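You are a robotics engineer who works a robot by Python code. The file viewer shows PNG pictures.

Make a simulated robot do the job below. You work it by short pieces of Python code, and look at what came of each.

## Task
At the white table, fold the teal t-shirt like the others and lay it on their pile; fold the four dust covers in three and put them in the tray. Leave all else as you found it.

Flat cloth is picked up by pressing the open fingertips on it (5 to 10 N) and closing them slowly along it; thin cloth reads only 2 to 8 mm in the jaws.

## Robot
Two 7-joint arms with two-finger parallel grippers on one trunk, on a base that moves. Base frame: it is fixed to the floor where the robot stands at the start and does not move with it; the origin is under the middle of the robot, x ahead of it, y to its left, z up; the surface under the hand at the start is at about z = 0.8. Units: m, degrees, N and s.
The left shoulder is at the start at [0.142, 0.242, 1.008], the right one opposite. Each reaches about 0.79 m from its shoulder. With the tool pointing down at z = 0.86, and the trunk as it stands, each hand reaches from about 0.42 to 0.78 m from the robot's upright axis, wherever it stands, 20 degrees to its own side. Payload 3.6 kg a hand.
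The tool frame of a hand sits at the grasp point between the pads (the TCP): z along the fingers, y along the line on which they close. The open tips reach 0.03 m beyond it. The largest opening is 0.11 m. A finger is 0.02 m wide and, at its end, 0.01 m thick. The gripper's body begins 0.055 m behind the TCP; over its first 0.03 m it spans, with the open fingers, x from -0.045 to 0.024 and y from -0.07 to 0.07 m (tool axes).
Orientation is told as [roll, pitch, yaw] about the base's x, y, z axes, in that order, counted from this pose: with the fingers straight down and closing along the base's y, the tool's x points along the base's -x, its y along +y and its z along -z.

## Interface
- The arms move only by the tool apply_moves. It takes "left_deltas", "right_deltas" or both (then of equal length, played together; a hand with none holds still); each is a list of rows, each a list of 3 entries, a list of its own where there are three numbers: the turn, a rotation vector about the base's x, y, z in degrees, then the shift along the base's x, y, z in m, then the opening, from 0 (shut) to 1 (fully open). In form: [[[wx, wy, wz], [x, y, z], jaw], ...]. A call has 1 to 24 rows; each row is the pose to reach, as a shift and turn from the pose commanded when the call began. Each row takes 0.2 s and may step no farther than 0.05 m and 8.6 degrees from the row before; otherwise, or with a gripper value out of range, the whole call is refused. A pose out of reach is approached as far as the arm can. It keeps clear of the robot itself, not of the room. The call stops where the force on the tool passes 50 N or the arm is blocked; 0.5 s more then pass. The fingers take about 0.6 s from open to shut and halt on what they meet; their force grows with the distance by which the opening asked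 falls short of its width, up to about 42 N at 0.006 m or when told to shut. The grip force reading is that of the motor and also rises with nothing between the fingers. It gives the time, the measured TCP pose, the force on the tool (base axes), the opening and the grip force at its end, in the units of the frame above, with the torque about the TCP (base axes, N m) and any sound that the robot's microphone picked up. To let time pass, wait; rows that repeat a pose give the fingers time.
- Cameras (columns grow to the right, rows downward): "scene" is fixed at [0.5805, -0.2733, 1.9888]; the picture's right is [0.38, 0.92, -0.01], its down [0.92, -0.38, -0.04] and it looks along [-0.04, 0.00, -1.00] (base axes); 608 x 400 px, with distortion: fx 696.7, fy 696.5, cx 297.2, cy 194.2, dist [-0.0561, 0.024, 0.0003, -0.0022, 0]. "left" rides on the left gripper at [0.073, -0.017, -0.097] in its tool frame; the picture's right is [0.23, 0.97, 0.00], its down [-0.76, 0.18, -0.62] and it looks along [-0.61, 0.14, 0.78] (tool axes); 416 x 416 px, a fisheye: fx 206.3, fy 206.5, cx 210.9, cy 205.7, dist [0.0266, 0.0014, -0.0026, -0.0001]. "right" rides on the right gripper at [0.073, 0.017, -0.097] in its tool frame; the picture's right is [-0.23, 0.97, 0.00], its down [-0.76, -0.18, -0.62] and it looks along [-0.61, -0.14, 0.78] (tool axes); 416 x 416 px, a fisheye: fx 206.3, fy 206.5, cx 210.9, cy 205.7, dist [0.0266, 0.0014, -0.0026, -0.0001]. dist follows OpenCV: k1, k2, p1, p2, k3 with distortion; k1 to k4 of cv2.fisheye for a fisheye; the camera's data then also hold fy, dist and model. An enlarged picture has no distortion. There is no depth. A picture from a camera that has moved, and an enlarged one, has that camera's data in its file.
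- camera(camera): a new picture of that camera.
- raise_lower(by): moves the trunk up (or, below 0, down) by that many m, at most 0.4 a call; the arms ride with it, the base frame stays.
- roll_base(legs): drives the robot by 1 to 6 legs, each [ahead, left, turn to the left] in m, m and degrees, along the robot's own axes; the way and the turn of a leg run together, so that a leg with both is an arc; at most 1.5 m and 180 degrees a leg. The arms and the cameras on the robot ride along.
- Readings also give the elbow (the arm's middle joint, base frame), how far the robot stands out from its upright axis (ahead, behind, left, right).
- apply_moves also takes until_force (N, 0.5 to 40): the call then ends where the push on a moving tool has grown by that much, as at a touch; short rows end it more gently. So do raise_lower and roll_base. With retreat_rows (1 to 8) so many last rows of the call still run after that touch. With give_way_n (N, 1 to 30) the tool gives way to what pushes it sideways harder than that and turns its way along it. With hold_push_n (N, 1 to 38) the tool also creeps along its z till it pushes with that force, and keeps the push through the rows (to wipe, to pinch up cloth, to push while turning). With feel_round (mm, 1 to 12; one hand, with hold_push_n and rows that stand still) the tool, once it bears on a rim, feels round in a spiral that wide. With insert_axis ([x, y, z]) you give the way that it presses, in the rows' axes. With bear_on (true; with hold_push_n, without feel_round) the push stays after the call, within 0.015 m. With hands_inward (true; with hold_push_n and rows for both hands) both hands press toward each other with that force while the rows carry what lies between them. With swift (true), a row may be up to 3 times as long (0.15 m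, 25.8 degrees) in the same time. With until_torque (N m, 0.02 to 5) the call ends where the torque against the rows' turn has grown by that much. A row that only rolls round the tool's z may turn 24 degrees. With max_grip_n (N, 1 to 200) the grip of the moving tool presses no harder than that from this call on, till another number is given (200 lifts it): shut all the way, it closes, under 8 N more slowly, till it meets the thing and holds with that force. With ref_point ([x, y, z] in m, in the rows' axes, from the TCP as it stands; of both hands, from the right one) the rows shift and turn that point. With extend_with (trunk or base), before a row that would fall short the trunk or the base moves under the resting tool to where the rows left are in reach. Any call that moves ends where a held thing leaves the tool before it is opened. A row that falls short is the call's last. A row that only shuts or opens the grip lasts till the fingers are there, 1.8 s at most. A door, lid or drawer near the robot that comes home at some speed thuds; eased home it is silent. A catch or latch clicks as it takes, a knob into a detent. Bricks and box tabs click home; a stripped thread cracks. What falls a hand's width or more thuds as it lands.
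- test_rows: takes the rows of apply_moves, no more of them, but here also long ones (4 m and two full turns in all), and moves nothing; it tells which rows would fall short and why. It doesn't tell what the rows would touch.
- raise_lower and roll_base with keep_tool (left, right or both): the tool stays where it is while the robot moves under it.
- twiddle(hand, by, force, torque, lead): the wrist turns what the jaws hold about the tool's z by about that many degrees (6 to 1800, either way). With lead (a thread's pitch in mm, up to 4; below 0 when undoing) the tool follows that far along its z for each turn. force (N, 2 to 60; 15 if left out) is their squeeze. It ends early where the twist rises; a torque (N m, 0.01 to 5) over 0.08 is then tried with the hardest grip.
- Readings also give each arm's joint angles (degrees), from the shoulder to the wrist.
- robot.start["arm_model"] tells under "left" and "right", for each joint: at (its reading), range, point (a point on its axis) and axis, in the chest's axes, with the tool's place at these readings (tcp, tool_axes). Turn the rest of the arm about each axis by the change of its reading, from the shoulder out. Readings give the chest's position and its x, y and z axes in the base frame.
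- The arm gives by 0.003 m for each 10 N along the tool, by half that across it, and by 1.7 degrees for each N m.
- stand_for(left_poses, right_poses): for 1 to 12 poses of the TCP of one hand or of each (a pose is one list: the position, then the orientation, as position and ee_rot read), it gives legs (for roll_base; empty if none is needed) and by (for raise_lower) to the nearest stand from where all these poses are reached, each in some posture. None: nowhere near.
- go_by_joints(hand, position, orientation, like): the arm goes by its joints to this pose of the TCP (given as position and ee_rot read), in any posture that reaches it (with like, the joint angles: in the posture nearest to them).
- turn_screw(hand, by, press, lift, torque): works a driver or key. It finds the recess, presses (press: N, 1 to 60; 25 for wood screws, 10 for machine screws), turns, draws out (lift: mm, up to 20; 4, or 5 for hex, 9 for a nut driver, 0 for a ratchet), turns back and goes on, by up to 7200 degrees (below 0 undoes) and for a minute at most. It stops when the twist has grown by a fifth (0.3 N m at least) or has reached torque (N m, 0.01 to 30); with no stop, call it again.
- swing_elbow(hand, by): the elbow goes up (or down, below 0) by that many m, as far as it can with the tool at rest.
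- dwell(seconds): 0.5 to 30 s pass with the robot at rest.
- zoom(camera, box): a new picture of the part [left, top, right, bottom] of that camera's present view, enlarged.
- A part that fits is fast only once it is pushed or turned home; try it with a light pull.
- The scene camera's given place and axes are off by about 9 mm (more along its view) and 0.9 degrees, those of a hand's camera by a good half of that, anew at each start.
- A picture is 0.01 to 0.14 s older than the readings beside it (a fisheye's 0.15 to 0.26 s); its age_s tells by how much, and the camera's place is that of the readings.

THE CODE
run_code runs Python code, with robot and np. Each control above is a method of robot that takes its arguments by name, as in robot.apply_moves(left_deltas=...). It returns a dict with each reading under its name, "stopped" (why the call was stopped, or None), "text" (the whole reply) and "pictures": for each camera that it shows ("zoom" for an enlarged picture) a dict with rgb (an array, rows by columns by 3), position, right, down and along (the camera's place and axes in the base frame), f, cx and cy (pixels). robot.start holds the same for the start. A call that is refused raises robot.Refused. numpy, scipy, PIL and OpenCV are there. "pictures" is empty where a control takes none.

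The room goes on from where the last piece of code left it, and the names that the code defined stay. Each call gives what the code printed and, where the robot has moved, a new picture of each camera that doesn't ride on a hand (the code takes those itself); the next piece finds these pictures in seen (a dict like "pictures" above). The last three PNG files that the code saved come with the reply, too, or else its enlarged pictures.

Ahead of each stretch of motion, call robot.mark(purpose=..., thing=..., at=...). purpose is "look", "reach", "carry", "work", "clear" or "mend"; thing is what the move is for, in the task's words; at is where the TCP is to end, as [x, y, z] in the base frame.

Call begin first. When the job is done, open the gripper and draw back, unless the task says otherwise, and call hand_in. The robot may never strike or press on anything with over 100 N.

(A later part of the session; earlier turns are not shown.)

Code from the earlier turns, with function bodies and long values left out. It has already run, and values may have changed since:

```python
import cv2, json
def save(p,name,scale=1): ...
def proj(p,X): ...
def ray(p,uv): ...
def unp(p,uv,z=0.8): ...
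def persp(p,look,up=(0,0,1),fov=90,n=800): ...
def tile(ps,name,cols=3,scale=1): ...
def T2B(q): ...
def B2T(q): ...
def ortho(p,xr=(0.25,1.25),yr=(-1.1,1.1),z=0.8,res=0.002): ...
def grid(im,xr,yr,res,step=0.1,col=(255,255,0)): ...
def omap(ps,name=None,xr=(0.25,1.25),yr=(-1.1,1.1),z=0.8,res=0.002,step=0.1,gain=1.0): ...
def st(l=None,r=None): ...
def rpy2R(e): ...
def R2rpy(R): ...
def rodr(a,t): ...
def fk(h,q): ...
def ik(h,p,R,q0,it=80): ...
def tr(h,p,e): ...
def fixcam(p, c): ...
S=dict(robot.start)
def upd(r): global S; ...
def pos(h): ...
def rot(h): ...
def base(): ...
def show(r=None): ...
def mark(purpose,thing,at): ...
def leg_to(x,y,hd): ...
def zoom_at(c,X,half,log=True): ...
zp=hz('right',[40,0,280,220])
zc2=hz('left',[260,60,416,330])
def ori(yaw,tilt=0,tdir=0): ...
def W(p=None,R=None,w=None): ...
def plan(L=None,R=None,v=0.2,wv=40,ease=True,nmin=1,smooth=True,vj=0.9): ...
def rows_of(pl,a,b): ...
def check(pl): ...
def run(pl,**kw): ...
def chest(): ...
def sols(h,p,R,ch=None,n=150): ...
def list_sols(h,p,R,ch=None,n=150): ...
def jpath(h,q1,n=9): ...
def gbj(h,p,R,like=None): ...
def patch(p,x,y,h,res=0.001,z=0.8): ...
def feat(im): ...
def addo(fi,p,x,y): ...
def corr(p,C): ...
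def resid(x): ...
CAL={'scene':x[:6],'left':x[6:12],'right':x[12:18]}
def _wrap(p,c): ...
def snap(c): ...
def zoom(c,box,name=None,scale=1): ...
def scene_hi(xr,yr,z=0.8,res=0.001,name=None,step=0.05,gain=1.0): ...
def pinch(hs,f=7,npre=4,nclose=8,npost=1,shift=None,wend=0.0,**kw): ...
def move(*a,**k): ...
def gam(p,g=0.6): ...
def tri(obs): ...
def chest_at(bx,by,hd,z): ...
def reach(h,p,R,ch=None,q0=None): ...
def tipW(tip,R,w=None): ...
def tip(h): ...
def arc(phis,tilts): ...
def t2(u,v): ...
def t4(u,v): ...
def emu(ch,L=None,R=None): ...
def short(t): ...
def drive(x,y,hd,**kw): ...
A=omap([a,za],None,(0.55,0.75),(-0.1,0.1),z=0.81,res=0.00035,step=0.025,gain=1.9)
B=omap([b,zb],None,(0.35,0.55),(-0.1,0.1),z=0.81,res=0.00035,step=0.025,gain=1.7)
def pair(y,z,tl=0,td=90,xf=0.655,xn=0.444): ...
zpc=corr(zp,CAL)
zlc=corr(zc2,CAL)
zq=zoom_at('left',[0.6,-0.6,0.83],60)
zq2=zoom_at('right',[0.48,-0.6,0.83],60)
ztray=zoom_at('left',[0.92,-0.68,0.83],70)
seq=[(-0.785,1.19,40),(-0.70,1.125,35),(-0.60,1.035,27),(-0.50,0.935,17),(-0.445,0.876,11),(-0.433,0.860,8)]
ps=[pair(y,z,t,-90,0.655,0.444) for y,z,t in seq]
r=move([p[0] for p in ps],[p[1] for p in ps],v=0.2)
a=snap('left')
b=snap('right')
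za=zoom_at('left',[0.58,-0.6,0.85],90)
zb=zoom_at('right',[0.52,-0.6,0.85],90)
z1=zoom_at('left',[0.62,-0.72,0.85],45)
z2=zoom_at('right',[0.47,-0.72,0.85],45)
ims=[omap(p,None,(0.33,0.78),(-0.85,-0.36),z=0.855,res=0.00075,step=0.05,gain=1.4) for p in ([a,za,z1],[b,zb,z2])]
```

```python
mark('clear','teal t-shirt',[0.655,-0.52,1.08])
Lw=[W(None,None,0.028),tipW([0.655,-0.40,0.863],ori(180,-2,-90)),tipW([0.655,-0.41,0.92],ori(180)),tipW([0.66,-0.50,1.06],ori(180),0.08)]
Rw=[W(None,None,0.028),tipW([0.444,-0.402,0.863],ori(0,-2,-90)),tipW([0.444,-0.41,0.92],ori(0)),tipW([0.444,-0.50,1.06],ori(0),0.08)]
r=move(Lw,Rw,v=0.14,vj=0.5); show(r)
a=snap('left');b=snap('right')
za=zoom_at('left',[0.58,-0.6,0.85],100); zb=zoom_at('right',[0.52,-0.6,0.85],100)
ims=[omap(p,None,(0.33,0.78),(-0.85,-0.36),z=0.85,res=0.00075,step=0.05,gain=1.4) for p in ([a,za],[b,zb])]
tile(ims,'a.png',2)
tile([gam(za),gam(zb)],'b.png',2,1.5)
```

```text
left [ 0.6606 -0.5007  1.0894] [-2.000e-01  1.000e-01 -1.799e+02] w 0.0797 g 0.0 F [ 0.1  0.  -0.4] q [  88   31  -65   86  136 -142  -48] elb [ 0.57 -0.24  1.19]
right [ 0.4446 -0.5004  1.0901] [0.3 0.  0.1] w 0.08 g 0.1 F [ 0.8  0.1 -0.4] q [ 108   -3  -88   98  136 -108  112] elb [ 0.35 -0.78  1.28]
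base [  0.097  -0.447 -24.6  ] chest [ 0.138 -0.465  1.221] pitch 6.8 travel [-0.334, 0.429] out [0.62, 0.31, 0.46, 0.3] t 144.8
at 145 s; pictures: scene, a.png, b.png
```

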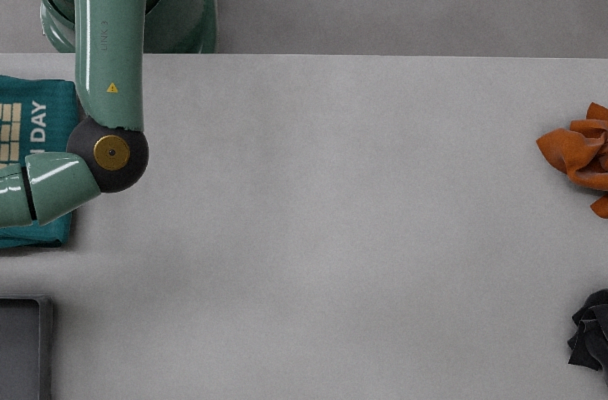

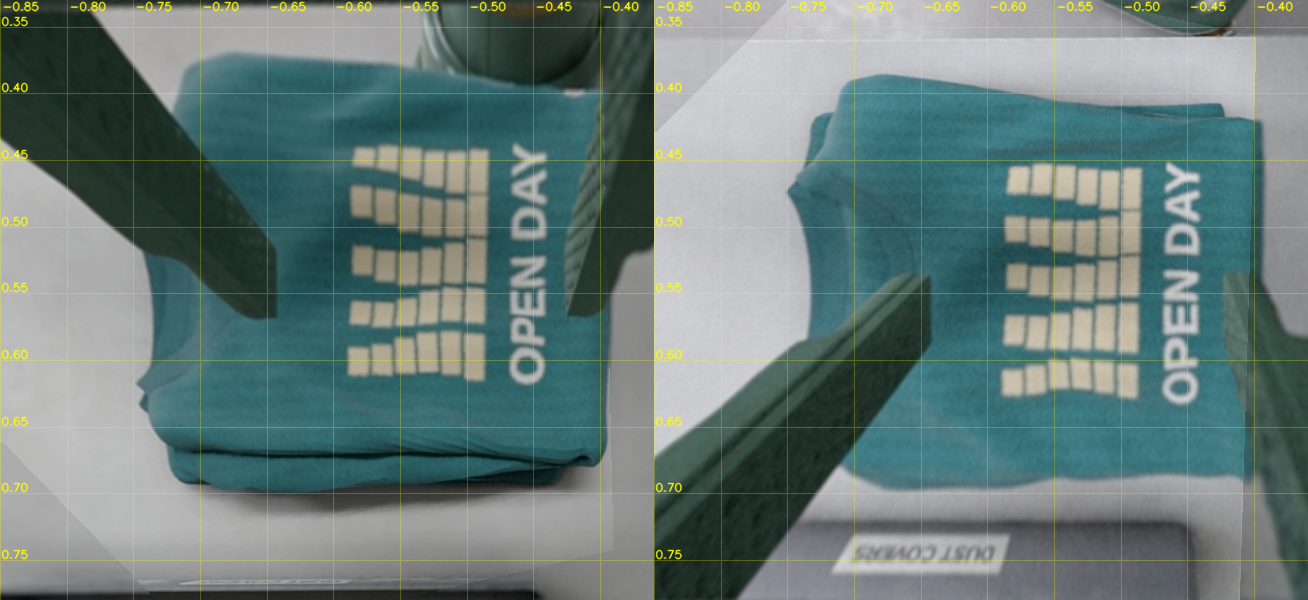

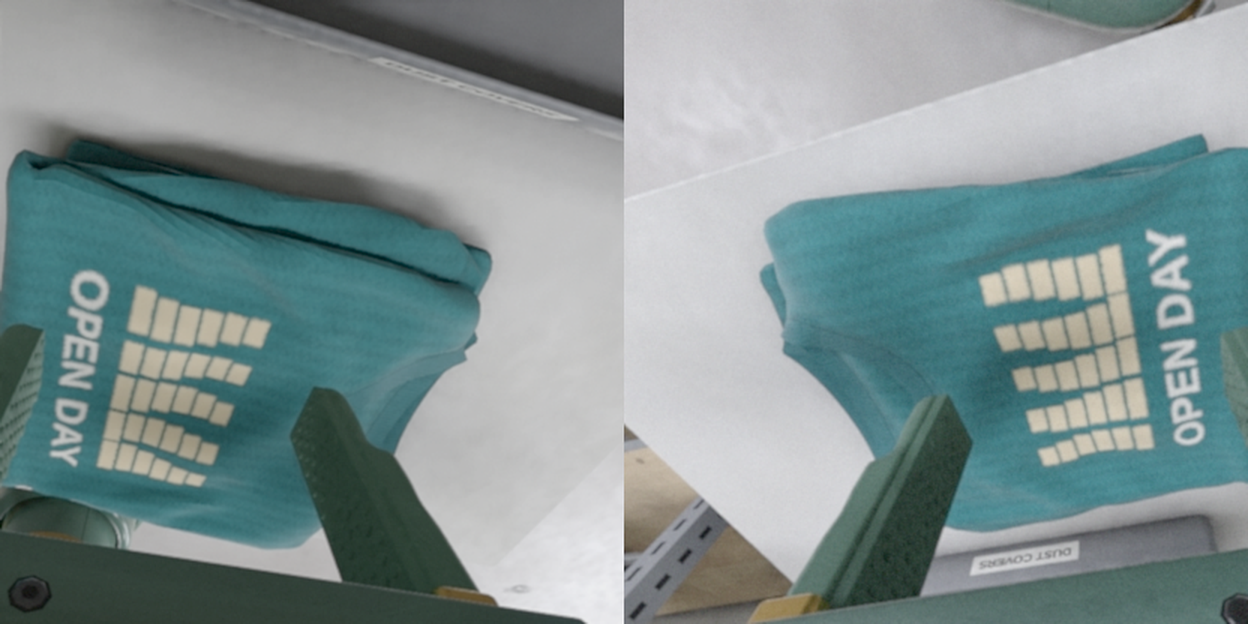

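```python
def sweep(psA,psB,xr,yr,zs,res=0.001,win=8):
    best=None; sc=[]
    for z in zs:
        I=[]
        for ps in(psA,psB):
            g=np.log(omap(ps,None,xr,yr,z,res,0).astype(np.float32).mean(-1)+5); g=cv2.GaussianBlur(g,(0,0),1.0)-cv2.GaussianBlur(g,(0,0),5); I.append(g)
        f=lambda x:cv2.GaussianBlur(x,(0,0),win)
        sc.append(f(I[0]*I[1])/np.sqrt(f(I[0]**2)*f(I[1]**2)+1e-12))
    sc=np.array(sc); return np.array(zs)[sc.argmax(0)],sc.max(0)
LA=[zoom_at('left',[x,y,0.86],48) for x in(0.47,0.62) for y in(-0.48,-0.6,-0.7)]
RA=[zoom_at('right',[x,y,0.86],48) for x in(0.47,0.62) for y in(-0.48,-0.6,-0.7)]
Z,Cc=sweep([a]+LA,[b]+RA,(0.37,0.72),(-0.78,-0.38),np.arange(0.83,0.895,0.002))
np.set_printoptions(linewidth=200)
print(np.where(Cc>0.35,np.round((Z-0.8)*1000),-1)[10::20,10::20].astype(int))
tile([gam(zoom_at('left',[0.67,-0.68,0.85],36)),gam(zoom_at('right',[0.43,-0.7,0.85],36)),gam(zoom_at('left',[0.67,-0.47,0.85],36)),gam(zoom_at('right',[0.42,-0.47,0.85],36))],'a.png',2,1.4)
```

```text
[[-1 -1 -1 64 64 64 66 66 66 68 70 72 -1 -1 -1 -1 -1 -1 -1 30]
 [-1 -1 -1 -1 64 64 66 66 66 68 70 72 52 -1 -1 -1 70 -1 -1 -1]
 [-1 -1 -1 -1 38 52 34 32 70 70 72 74 52 54 76 54 70 -1 -1 -1]
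 [-1 -1 -1 -1 -1 36 74 32 66 70 62 62 62 64 62 62 62 66 -1 -1]
 [-1 -1 -1 -1 72 -1 70 66 66 66 64 64 62 62 62 62 62 64 -1 -1]
 [-1 -1 66 -1 -1 58 54 64 66 70 70 68 64 62 62 62 62 62 -1 -1]
 [-1 -1 -1 -1 -1 -1 60 64 30 68 68 66 64 62 62 62 62 62 -1 42]
 [-1 -1 -1 -1 -1 -1 -1 72 66 64 94 94 62 62 62 60 60 62 -1 -1]
 [-1 -1 -1 30 -1 -1 -1 70 76 60 60 60 62 62 60 60 60 60 -1 30]
 [40 58 -1 -1 -1 -1 44 68 86 60 60 60 62 62 60 60 60 62 -1 -1]
 [32 44 50 36 -1 -1 -1 70 66 64 64 66 68 70 70 44 64 64 -1 -1]
 [56 -1 34 34 -1 -1 -1 -1 68 66 64 64 34 32 30 66 66 66 -1 -1]
 [94 -1 72 74 -1 -1 -1 72 72 64 64 62 62 62 62 64 64 64 -1 -1]
 [-1 86 -1 92 -1 -1 -1 48 48 -1 -1 62 62 62 62 64 64 64 72 -1]
 [52 -1 -1 -1 -1 94 70 70 70 70 68 46 94 64 92 60 90 -1 60 -1]
 [-1 -1 -1 -1 -1 70 72 70 70 70 68 66 66 92 92 60 44 -1 60 -1]
 [-1 -1 -1 -1 44 48 46 44 68 70 74 74 76 76 78 80 42 42 38 -1]]
at 145 s; pictures: a.png
```

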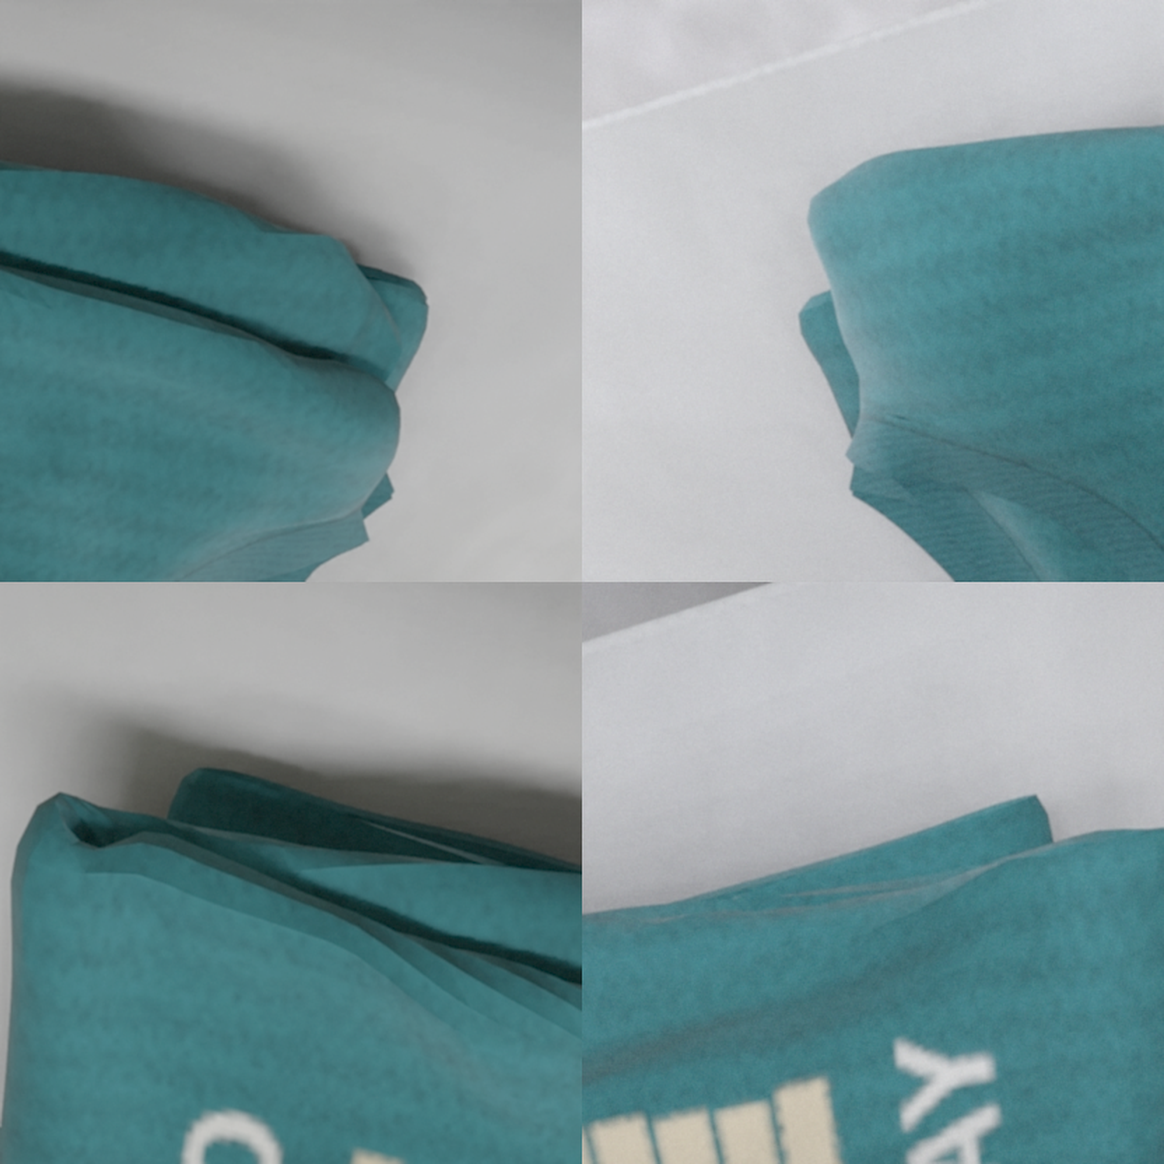

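```python
mark('reach','teal t-shirt',[0.36,-0.66,0.91])
Lw=[tipW([0.71,-0.62,0.96],ori(180),0.06),tipW([0.722,-0.645,0.90],ori(180),0.06)]
Rw=[tipW([0.37,-0.63,0.96],ori(0),0.06),tipW([0.355,-0.66,0.90],ori(0),0.06)]
try: move(Lw,Rw,dry=True)
except Exception as e: print(e)
Lw=[tipW([0.70,-0.62,0.96],ori(180,10,-60),0.06),tipW([0.722,-0.645,0.90],ori(180,20,-60),0.06),tipW([0.715,-0.645,0.835],ori(180,20,-60),0.06)]
move(Lw,Rw,dry=True)
```

```text
8 rows: left hand would fall short: row 7, 8 (row 7: the arm is stretched; short by 0.01 m and 0.0 degrees; the last pose is in reach with the trunk moved by -0.15 m; with extend_with the robot looks for a place from which the rows are in reach)
10 rows: every row is in reach
at 145 s; pictures: scene
```

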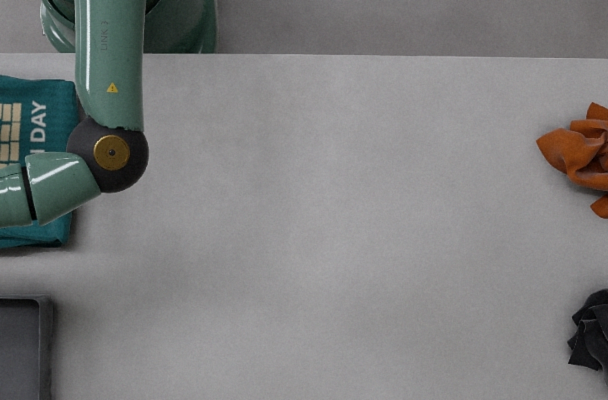

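```python
Lw=[tipW([0.705,-0.61,0.96],ori(180,15,-90),0.04),tipW([0.72,-0.645,0.89],ori(180,22,-90),0.03)]
Rw=[tipW([0.37,-0.63,0.96],ori(0),0.06),tipW([0.352,-0.66,0.89],ori(0),0.05)]
r=move(Lw,Rw,v=0.18); show(r)
a=snap('left');b=snap('right')
za=zoom_at('left',[0.68,-0.64,0.85],90); zb=zoom_at('right',[0.40,-0.66,0.85],90)
ims=[omap(p,None,(0.33,0.78),(-0.85,-0.36),z=0.85,res=0.00075,step=0.05,gain=1.4) for p in ([a,za],[b,zb])]
tile(ims,'a.png',2)
tile([gam(za),gam(zb)],'b.png',2,1.5)
```

```text
left [ 0.7191 -0.6339  0.9182] [ 22.1   0.3 179.8] w 0.0288 g 0.0 F [0.3 0.1 0. ] q [  67    7  -44   49   84  -95 -102] elb [ 0.52 -0.35  1.08]
right [ 0.3511 -0.66    0.9192] [-0.1  0.  -0. ] w 0.049 g 0.0 F [ 0.8 -0.   0.2] q [  83   30 -100  128  102 -102  107] elb [ 0.25 -0.93  1.15]
base [  0.097  -0.447 -24.6  ] chest [ 0.138 -0.464  1.221] pitch 6.8 travel [-0.334, 0.429] out [0.71, 0.31, 0.34, 0.44] t 147.2
at 147 s; pictures: scene, a.png, b.png
```

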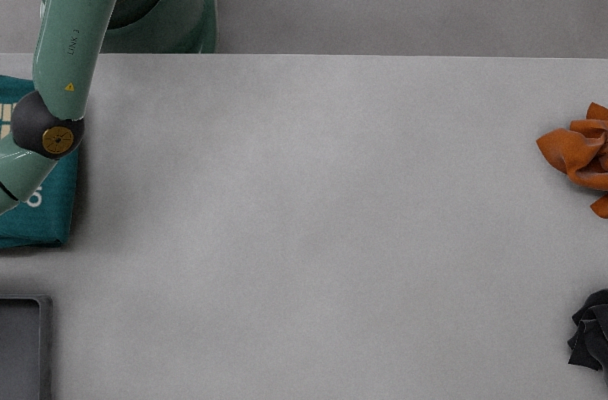

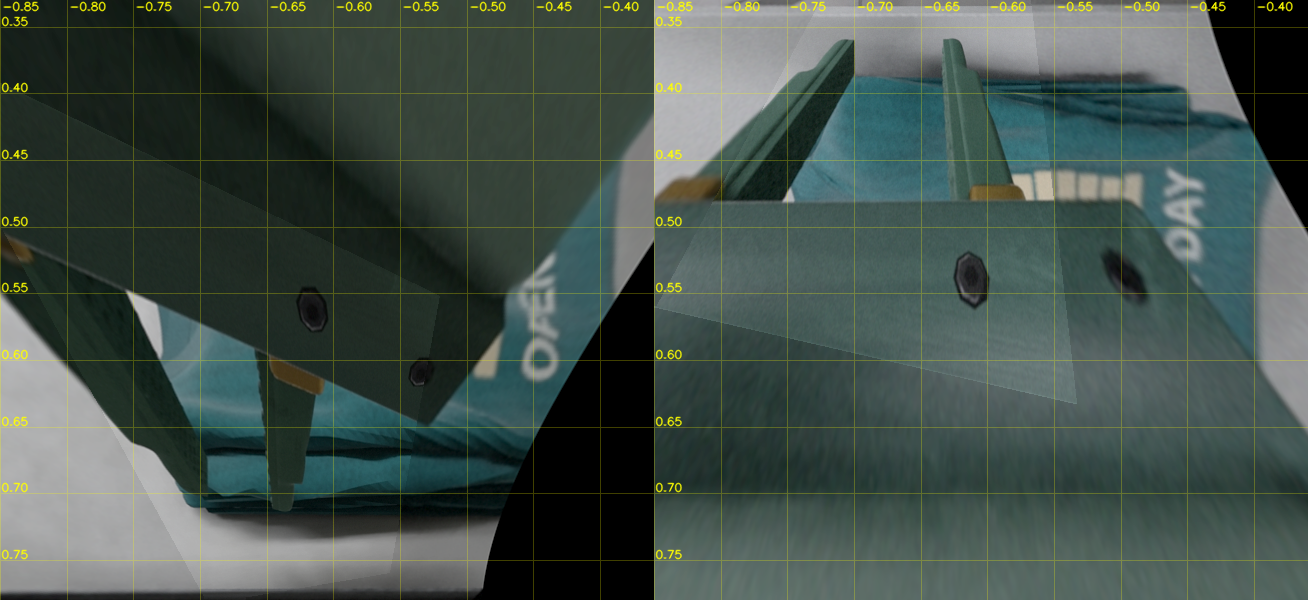

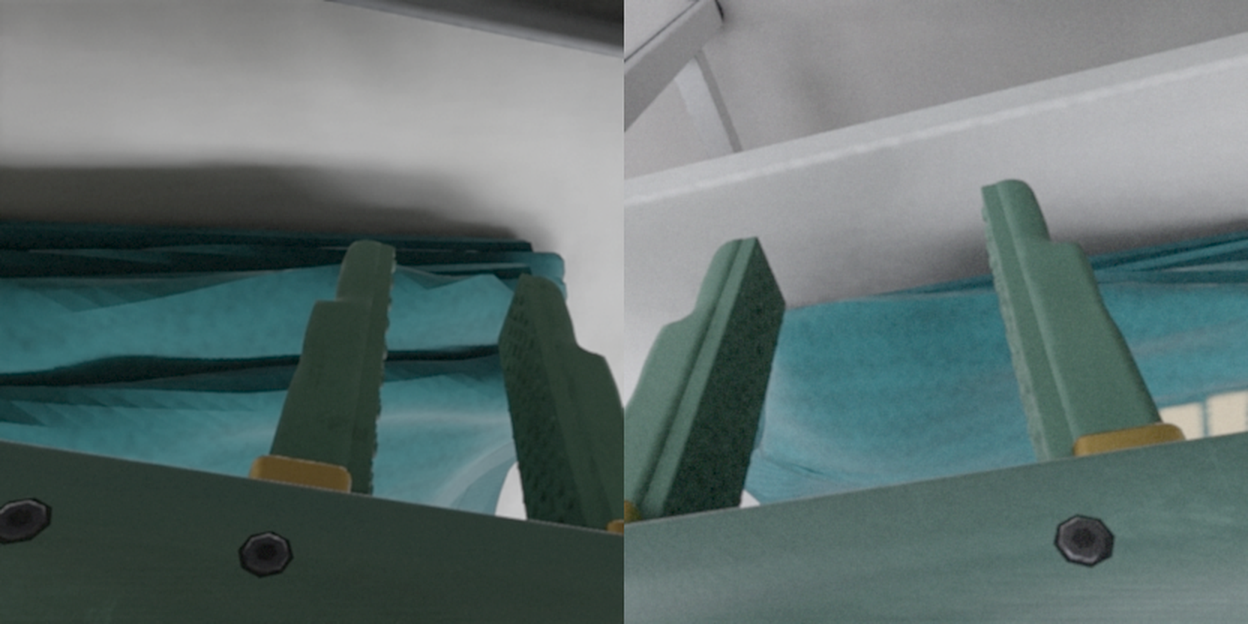

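```python
mark('work','teal t-shirt',[0.408,-0.66,0.868])
Rw=[tipW([0.362,-0.66,0.838],ori(0)),tipW([0.409,-0.66,0.838],ori(0)),tipW([0.385,-0.66,0.85],ori(0))]
r=move(None,Rw,v=0.08)
mark('clear','teal t-shirt',[0.42,-0.55,1.07])
r=move([tipW([0.68,-0.50,1.04],ori(180),0.08)],[tipW([0.39,-0.64,0.93],ori(0)),tipW([0.42,-0.55,1.04],ori(0),0.08)],v=0.2); show(r)
a=snap('left');b=snap('right')
za=zoom_at('left',[0.58,-0.6,0.85],100); zb=zoom_at('right',[0.52,-0.6,0.85],100)
ims=[omap(p,None,(0.33,0.78),(-0.85,-0.36),z=0.855,res=0.00075,step=0.05,gain=1.4) for p in ([a,za],[b,zb])]
tile(ims,'a.png',2)
tile([gam(za),gam(zb)],'b.png',2,1.5)
```

```text
left [ 0.6805 -0.4998  1.0698] [ 1.000e-01  1.000e-01 -1.795e+02] w 0.08 g 0.1 F [0.2 0.2 0.2] q [  84   29  -61   82  130 -142  -53] elb [ 0.57 -0.25  1.17]
right [ 0.4198 -0.5497  1.0707] [ 0.1 -0.1  0.1] w 0.0803 g 0.0 F [ 0.5 -0.1  0.4] q [ 106    6  -90  110  132 -106  112] elb [ 0.33 -0.83  1.27]
base [  0.097  -0.447 -24.6  ] chest [ 0.138 -0.465  1.22 ] pitch 6.9 travel [-0.334, 0.429] out [0.64, 0.31, 0.45, 0.31] t 152.2
at 152 s; pictures: scene, a.png, b.png
```

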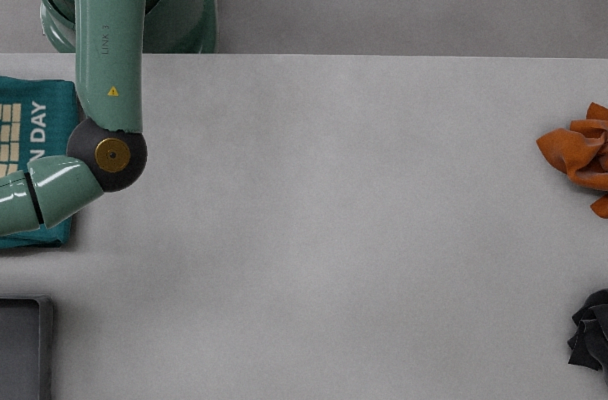

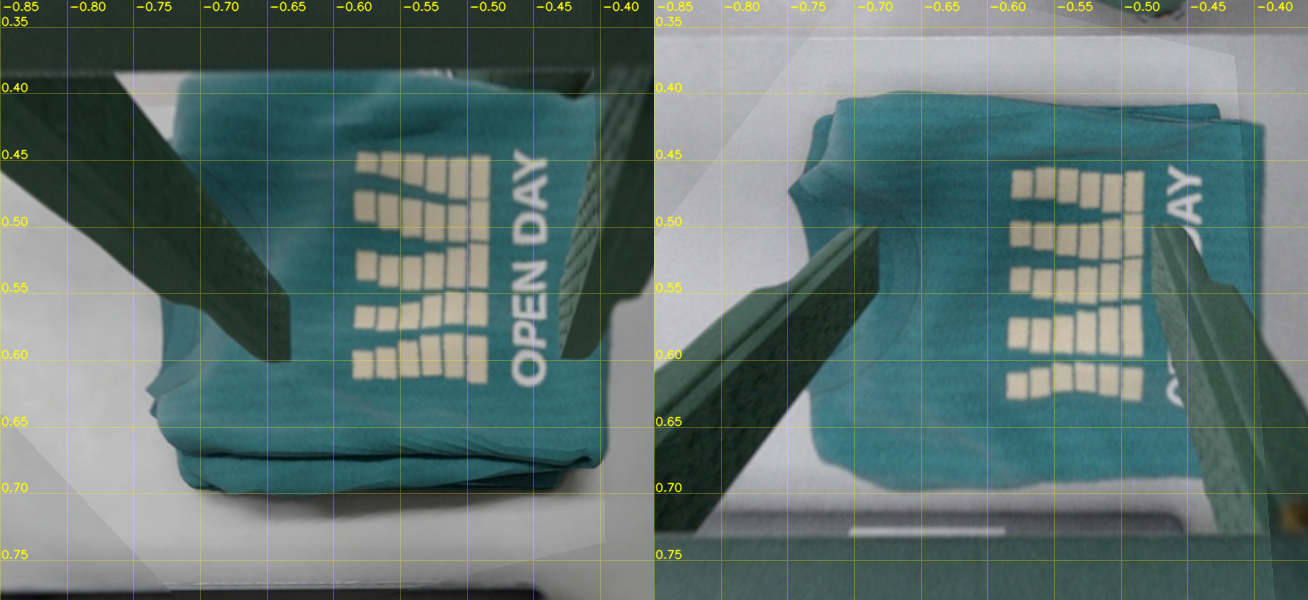

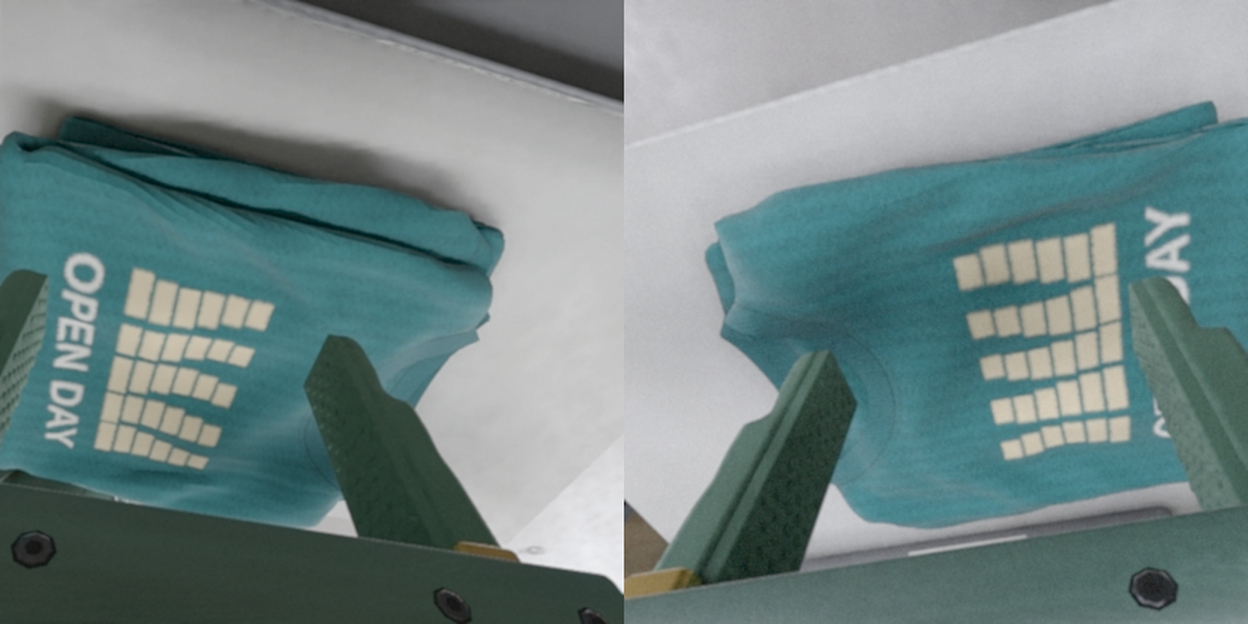

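```python
mark('reach','dust cover',[0.70,0.50,1.07])
r=upd(robot.roll_base(legs=[leg_to(0.12,0.30,0)])); show(r)
a=snap('left');b=snap('right')
COV={'orange':(0.52,0.52),'black':(0.84,0.55),'yellow':(0.5,0.78),'purple':(0.8,0.76)}
zs={k:zoom_at('left',[*v,0.82],62) for k,v in COV.items()}
tile([gam(a),gam(b)],'a.png',2,1.4)
tile([gam(z,0.7) for z in zs.values()],'b.png',2,1.4)
```

```text
left [0.6723 0.492  1.0695] [ 1.00e-01  1.00e-01 -1.55e+02] w 0.08 g 0.1 F [ 0.1  0.2 -0.1] q [  84   29  -61   82  130 -142  -53] elb [0.46 0.67 1.17]
right [0.456  0.3387 1.0703] [ 0.2 -0.2 24.6] w 0.0803 g 0.1 F [ 0.5 -0.2  0. ] q [ 106    7  -90  110  132 -106  112] elb [0.49 0.05 1.27]
base [0.121 0.3   0.1  ] chest [0.164 0.299 1.22 ] pitch 6.9 travel [-0.334, 0.429] out [0.64, 0.3, 0.45, 0.31] t 157.5
at 157 s; pictures: scene, a.png, b.png
```

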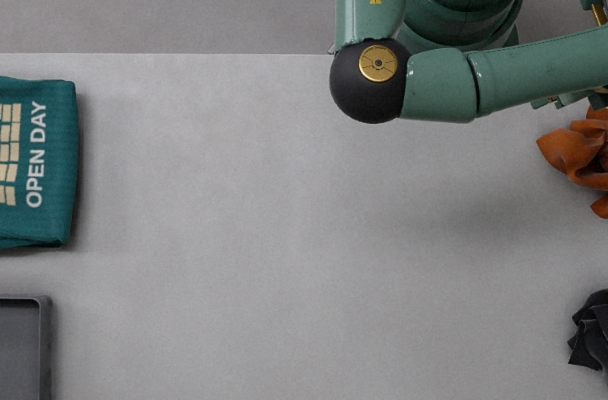

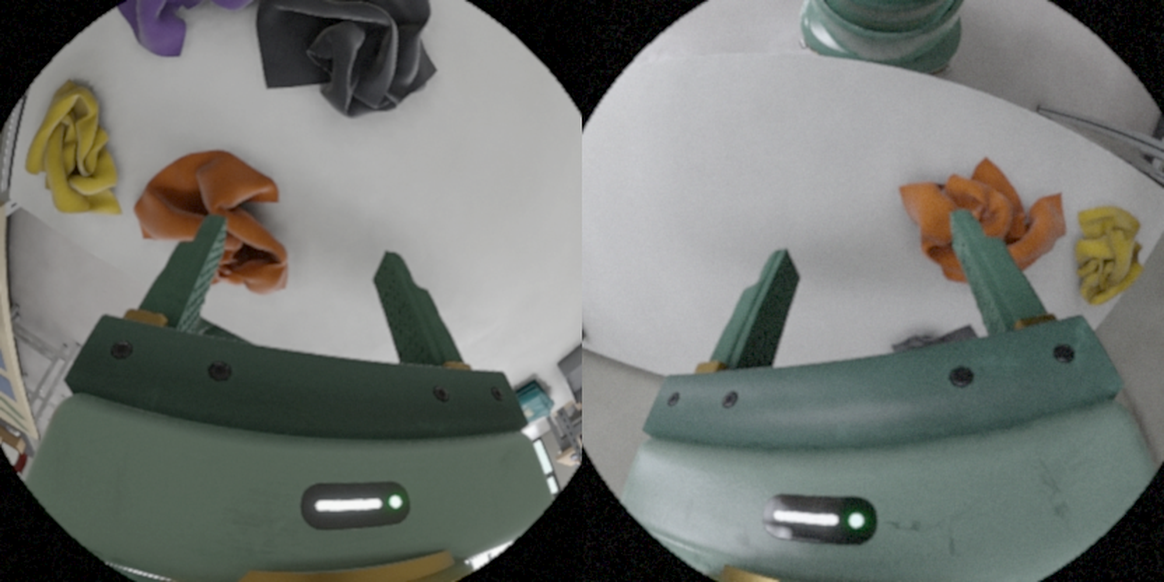

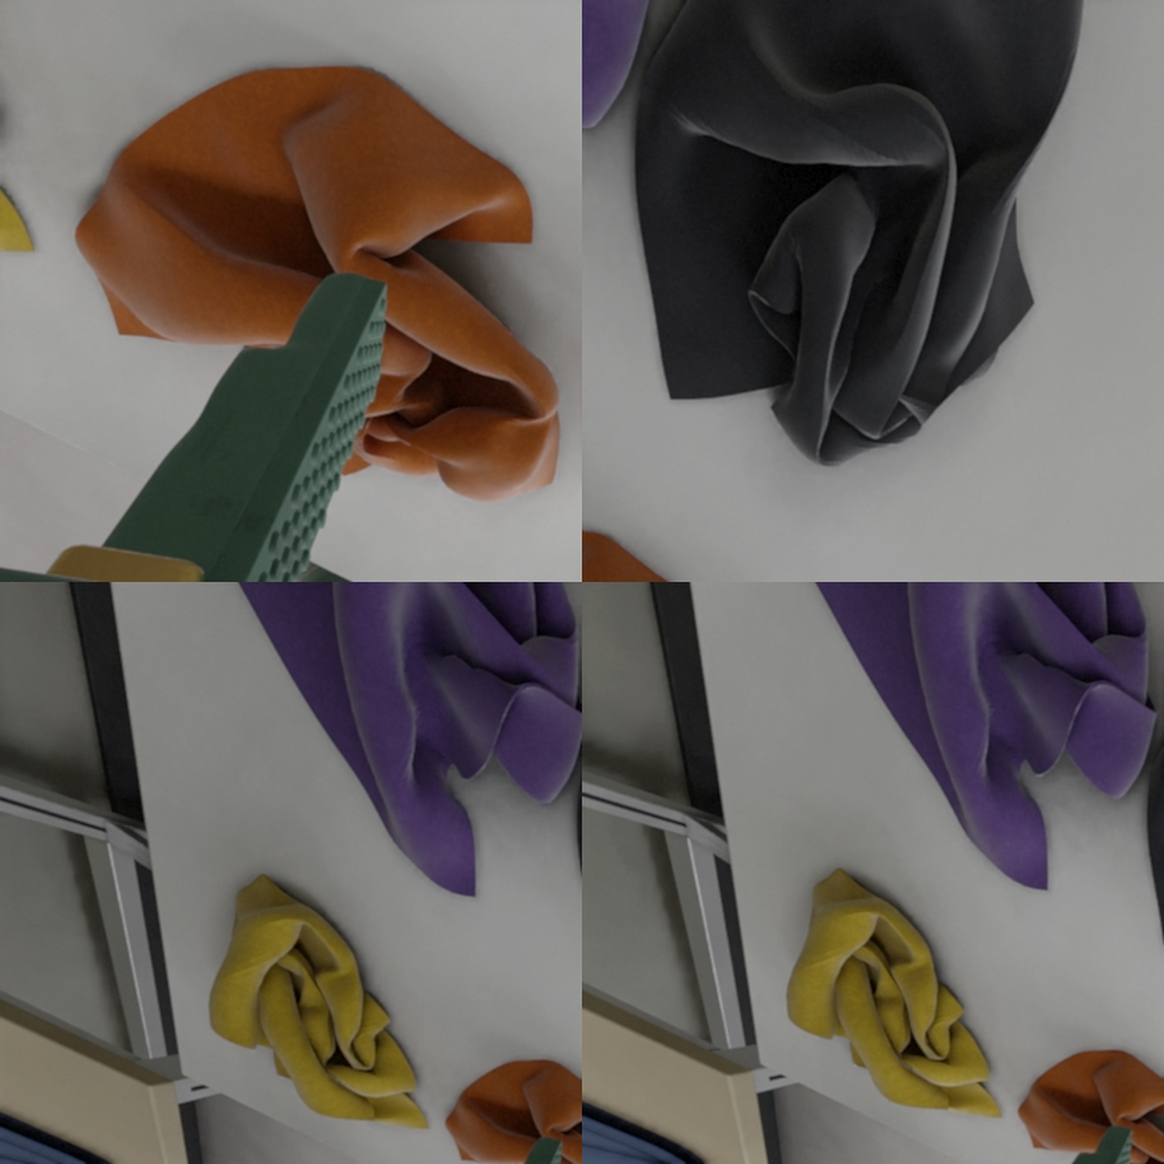

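```python
zr=zoom_at('right',[0.52,0.52,0.82],62); zr2=zoom_at('right',[0.48,0.44,0.82],35); zl=zs['orange']; zsc=zoom('scene',[510,90,608,230])
tile([gam(zr,0.7),gam(zr2,0.7),gam(zsc,0.7)],'a.png',3,1.0)
save(gam(zr,0.7),'c.png',2.2)
ims=[omap(p,None,(0.36,0.68),(0.33,0.73),z=0.802,res=0.0006,step=0.05,gain=1.4) for p in ([a,zl],[b,zr],[zsc])]
tile(ims,'b.png',2)
```

```text
at 157 s; pictures: a.png, c.png, b.png
```

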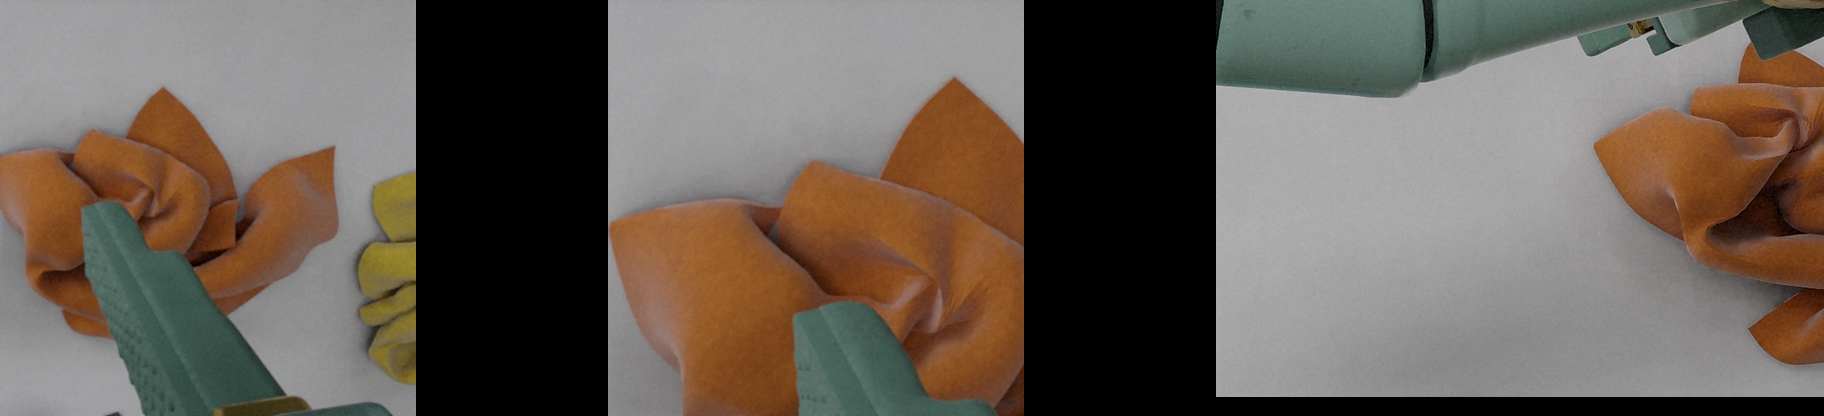

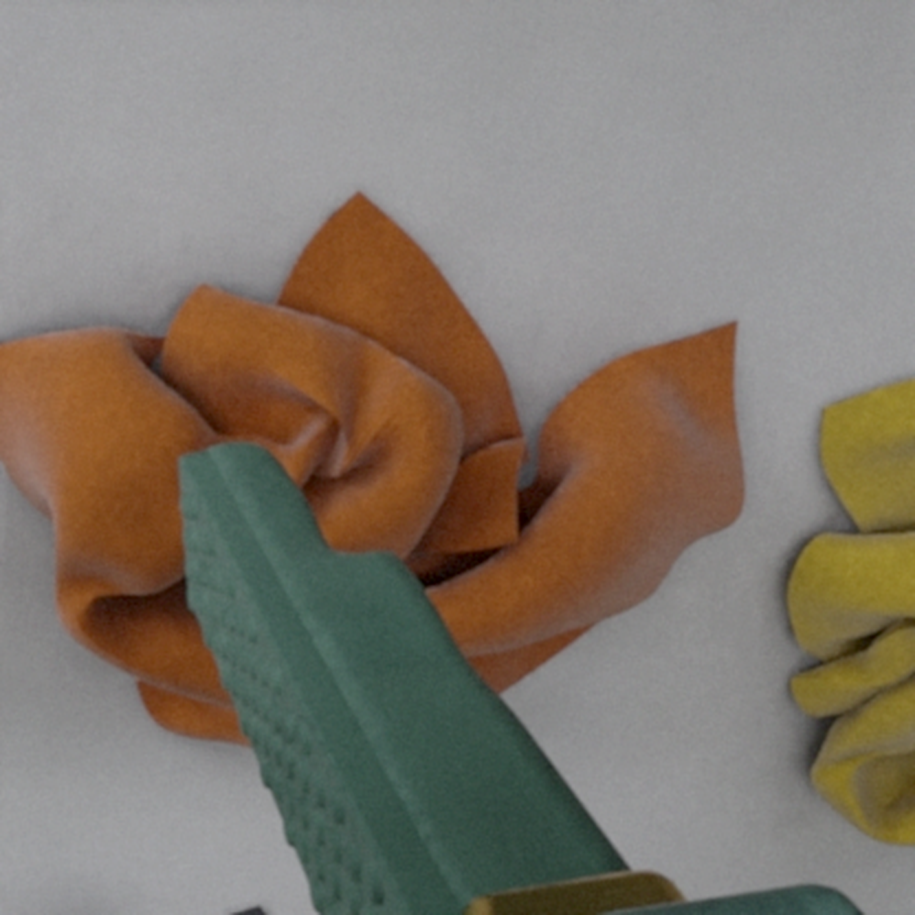

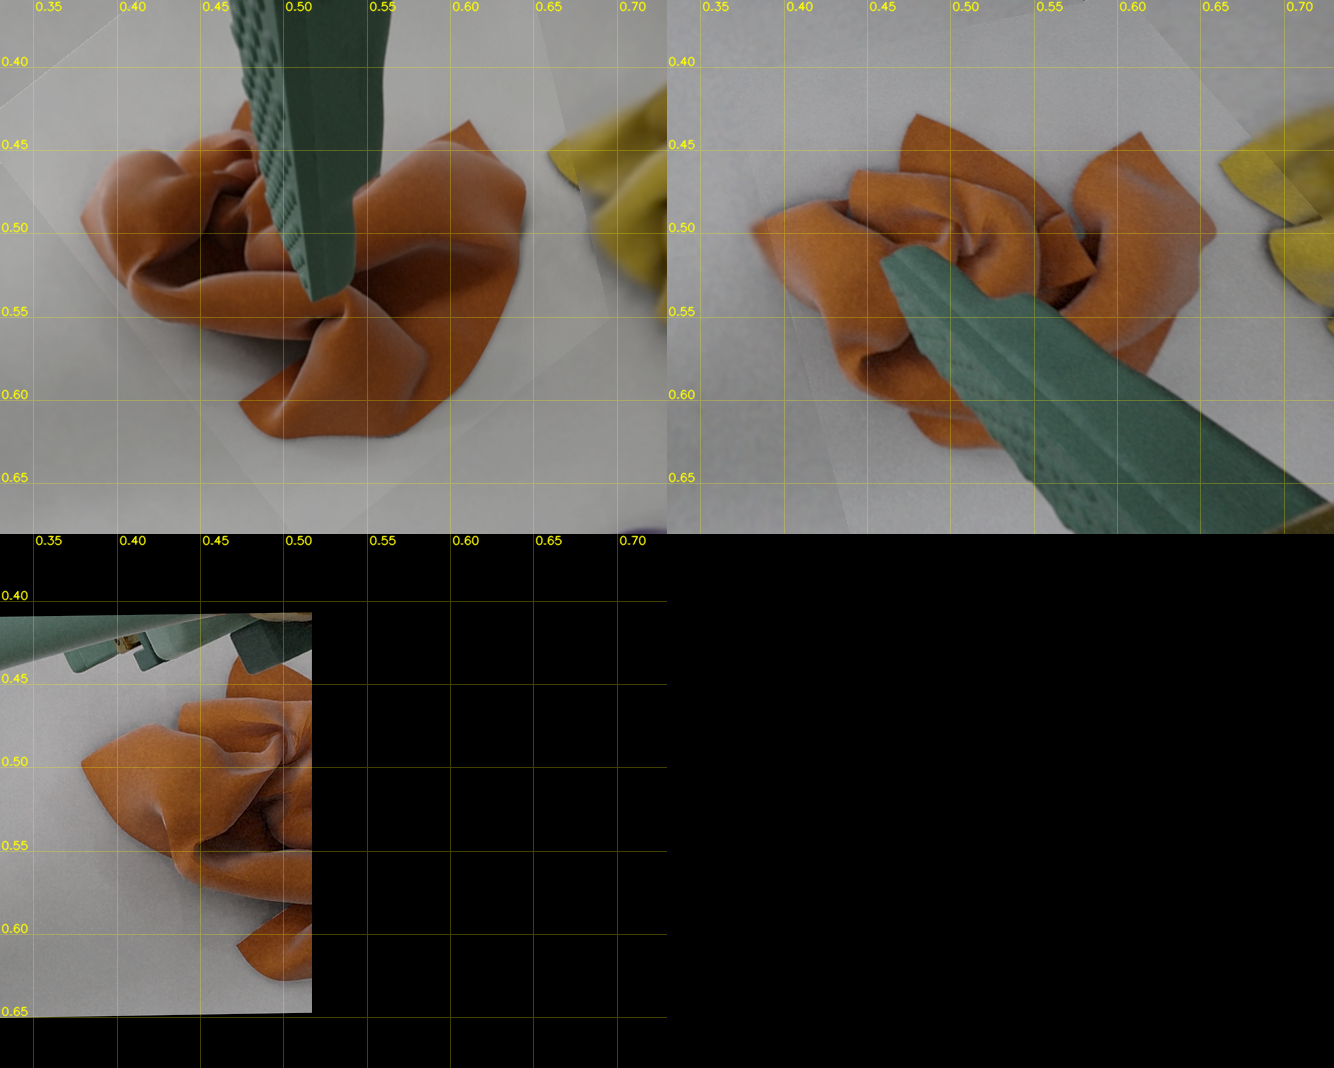

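```python
mark('reach','orange dust cover',[0.45,0.615,0.91])
r=drive(0.115,0.42,0)
Lw=[tipW([0.55,0.64,0.99],ori(-60)),tipW([0.447,0.615,0.885],ori(35),0.04)]
Rw=[tipW([0.56,0.43,0.99],ori(25)),tipW([0.603,0.478,0.885],ori(25),0.04)]
r=move(Lw,Rw,v=0.2); show(r)
a=snap('left');b=snap('right')
zl=zoom_at('left',[0.47,0.61,0.81],75); zr=zoom_at('right',[0.59,0.52,0.81],75)
A=omap([a,zl],None,(0.38,0.60),(0.5,0.72),z=0.802,res=0.0004,step=0.025,gain=1.5); B=omap([b,zr],None,(0.48,0.70),(0.42,0.64),z=0.802,res=0.0004,step=0.025,gain=1.5)
tile([A,B,gam(zl,0.7),gam(zr,0.7)],'a.png',2)
```

```text
Traceback (most recent call last):
  File "code59", line 6, in <module>
    r=move(Lw,Rw,v=0.2); show(r)
  File "code18", line 6, in move
    with contextlib.redirect_stdout(f): r=_move(*a,**k)
                                          ~~~~~^^^^^^^^
  File "code12", line 60, in move
    if 'every row is in reach' not in t: raise RuntimeError(t)
                                         ^^^^^^^^^^^^^^^^^^^^^
RuntimeError: left hand would fall short: row 23, 24 (row 23: joint 6, 7 at its end (1 is at the shoulder); short by 0.001 m and 21.0 degrees; another posture of the arm reaches the last pose; with extend_with the robot looks for a place from which the rows are in reach)
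at 159 s; pictures: scene
```

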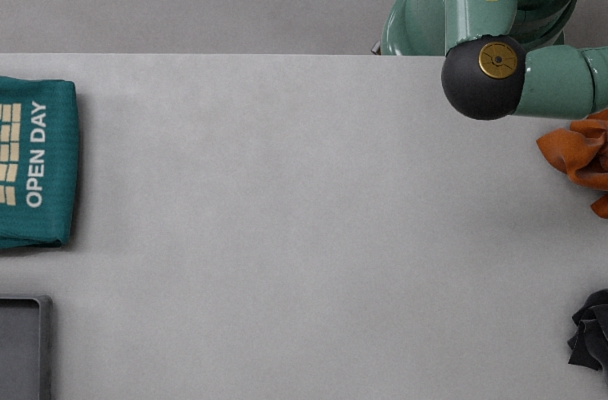

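```python
def track(h,ws,ch=None,q0=None,verbose=True):
    cp,ca=ch or chest(); q=np.array(S[h+'_joint angles'] if q0 is None else q0,float); out=[]
    for w in ws:
        q,e=ik(h,ca.T@(w[0]-cp),ca.T@w[1],q,150); out.append((np.round(q).astype(int).tolist(),round(float(e),3)))
    if verbose: [print(o) for o in out]
    return out
track('left',[tipW([0.447,0.615,0.80],ori(y)) for y in(-120,-60,0,20,35,50)])
for y in (10,20,30):
    move([tipW([0.55,0.64,0.97],ori(-60)),tipW([0.45,0.615,0.875],ori(y),0.04),tipW([0.447,0.615,0.80],ori(y),0.04)],None,dry=True)
show()
```

```text
([41, 48, -67, 123, 85, -111, -17], 0.0)
([39, 47, -65, 123, 85, -112, 43], 0.0)
([38, 47, -63, 123, 85, -113, 103], 0.0)
([37, 46, -62, 123, 85, -114, 123], 0.0)
([37, 46, -62, 123, 85, -114, 138], 0.0)
([37, 46, -62, 123, 85, -115, 153], 0.0)
24 rows: every row is in reach
25 rows: every row is in reach
27 rows: left hand would fall short: row 21, 22, 23, 24 (row 21: joint 6, 7 at its end (1 is at the shoulder); short by 0.004 m and 26.0 degrees; another posture of the arm reaches the last pose; with extend_with the robot looks for a place from which the rows are in reach)
left [0.6655 0.6103 1.0696] [ 1.00e-01  1.00e-01 -1.55e+02] w 0.08 g 0.0 F [-0.1 -0.1  0.3] q [  84   29  -61   82  130 -142  -53] elb [0.46 0.79 1.17]
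right [0.4494 0.4571 1.0703] [ 0.2 -0.2 24.6] w 0.0803 g 0.1 F [ 0.4 -0.1  0.1] q [ 106    7  -90  110  132 -106  112] elb [0.49 0.17 1.27]
base [0.118 0.418 0.1  ] chest [0.157 0.417 1.22 ] pitch 6.9 travel [-0.334, 0.429] out [0.64, 0.31, 0.45, 0.31] t 159.4
at 159 s; pictures: scene
```

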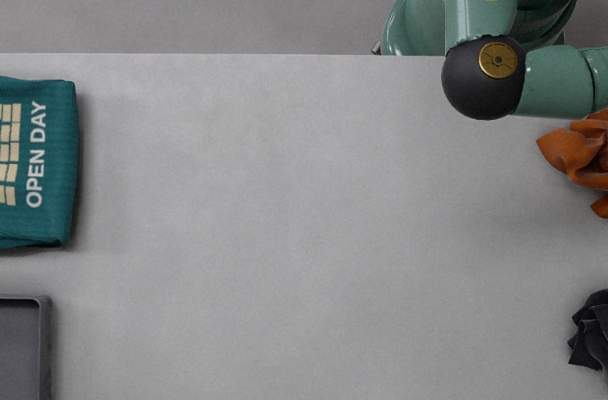

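```python
Lw=[tipW([0.56,0.66,0.96],ori(-60)),tipW([0.447,0.615,0.875],ori(20),0.04)]
Rw=[tipW([0.56,0.43,0.97],ori(25)),tipW([0.603,0.478,0.875],ori(25),0.04)]
move(Lw+[tipW([0.447,0.615,0.80],ori(45),0.04)],Rw,dry=True)
r=move(Lw,Rw,v=0.2); show(r)
a=snap('left');b=snap('right')
zl=zoom_at('left',[0.47,0.61,0.81],75); zr=zoom_at('right',[0.59,0.52,0.81],75)
A=omap([a,zl],None,(0.38,0.60),(0.5,0.72),z=0.802,res=0.0004,step=0.025,gain=1.5); B=omap([b,zr],None,(0.48,0.70),(0.42,0.64),z=0.802,res=0.0004,step=0.025,gain=1.5)
tile([A,B,gam(zl,0.7),gam(zr,0.7)],'a.png',2)
```

```text
27 rows: left hand would fall short: row 21, 22, 23, 24 (row 21: joint 6, 7 at its end (1 is at the shoulder); short by 0.005 m and 31.0 degrees; another posture of the arm reaches the last pose; with extend_with the robot looks for a place from which the rows are in reach)
left [0.4469 0.6154 0.9055] [ 0.1  0.2 20. ] w 0.0391 g 0.0 F [ 0.1  0.6 -0.1] q [  75   53  -93  132   98 -101  131] elb [0.37 0.89 1.14]
right [0.6024 0.4785 0.9053] [-0.2  0.  25.1] w 0.0394 g 0.0 F [ 0.5  0.2 -0.1] q [  82   -3  -91   66  107 -100   76] elb [0.48 0.22 1.14]
base [0.118 0.418 0.1  ] chest [0.157 0.418 1.22 ] pitch 6.9 travel [-0.334, 0.429] out [0.54, 0.31, 0.54, 0.3] t 164.7
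at 165 s; pictures: scene, a.png
```

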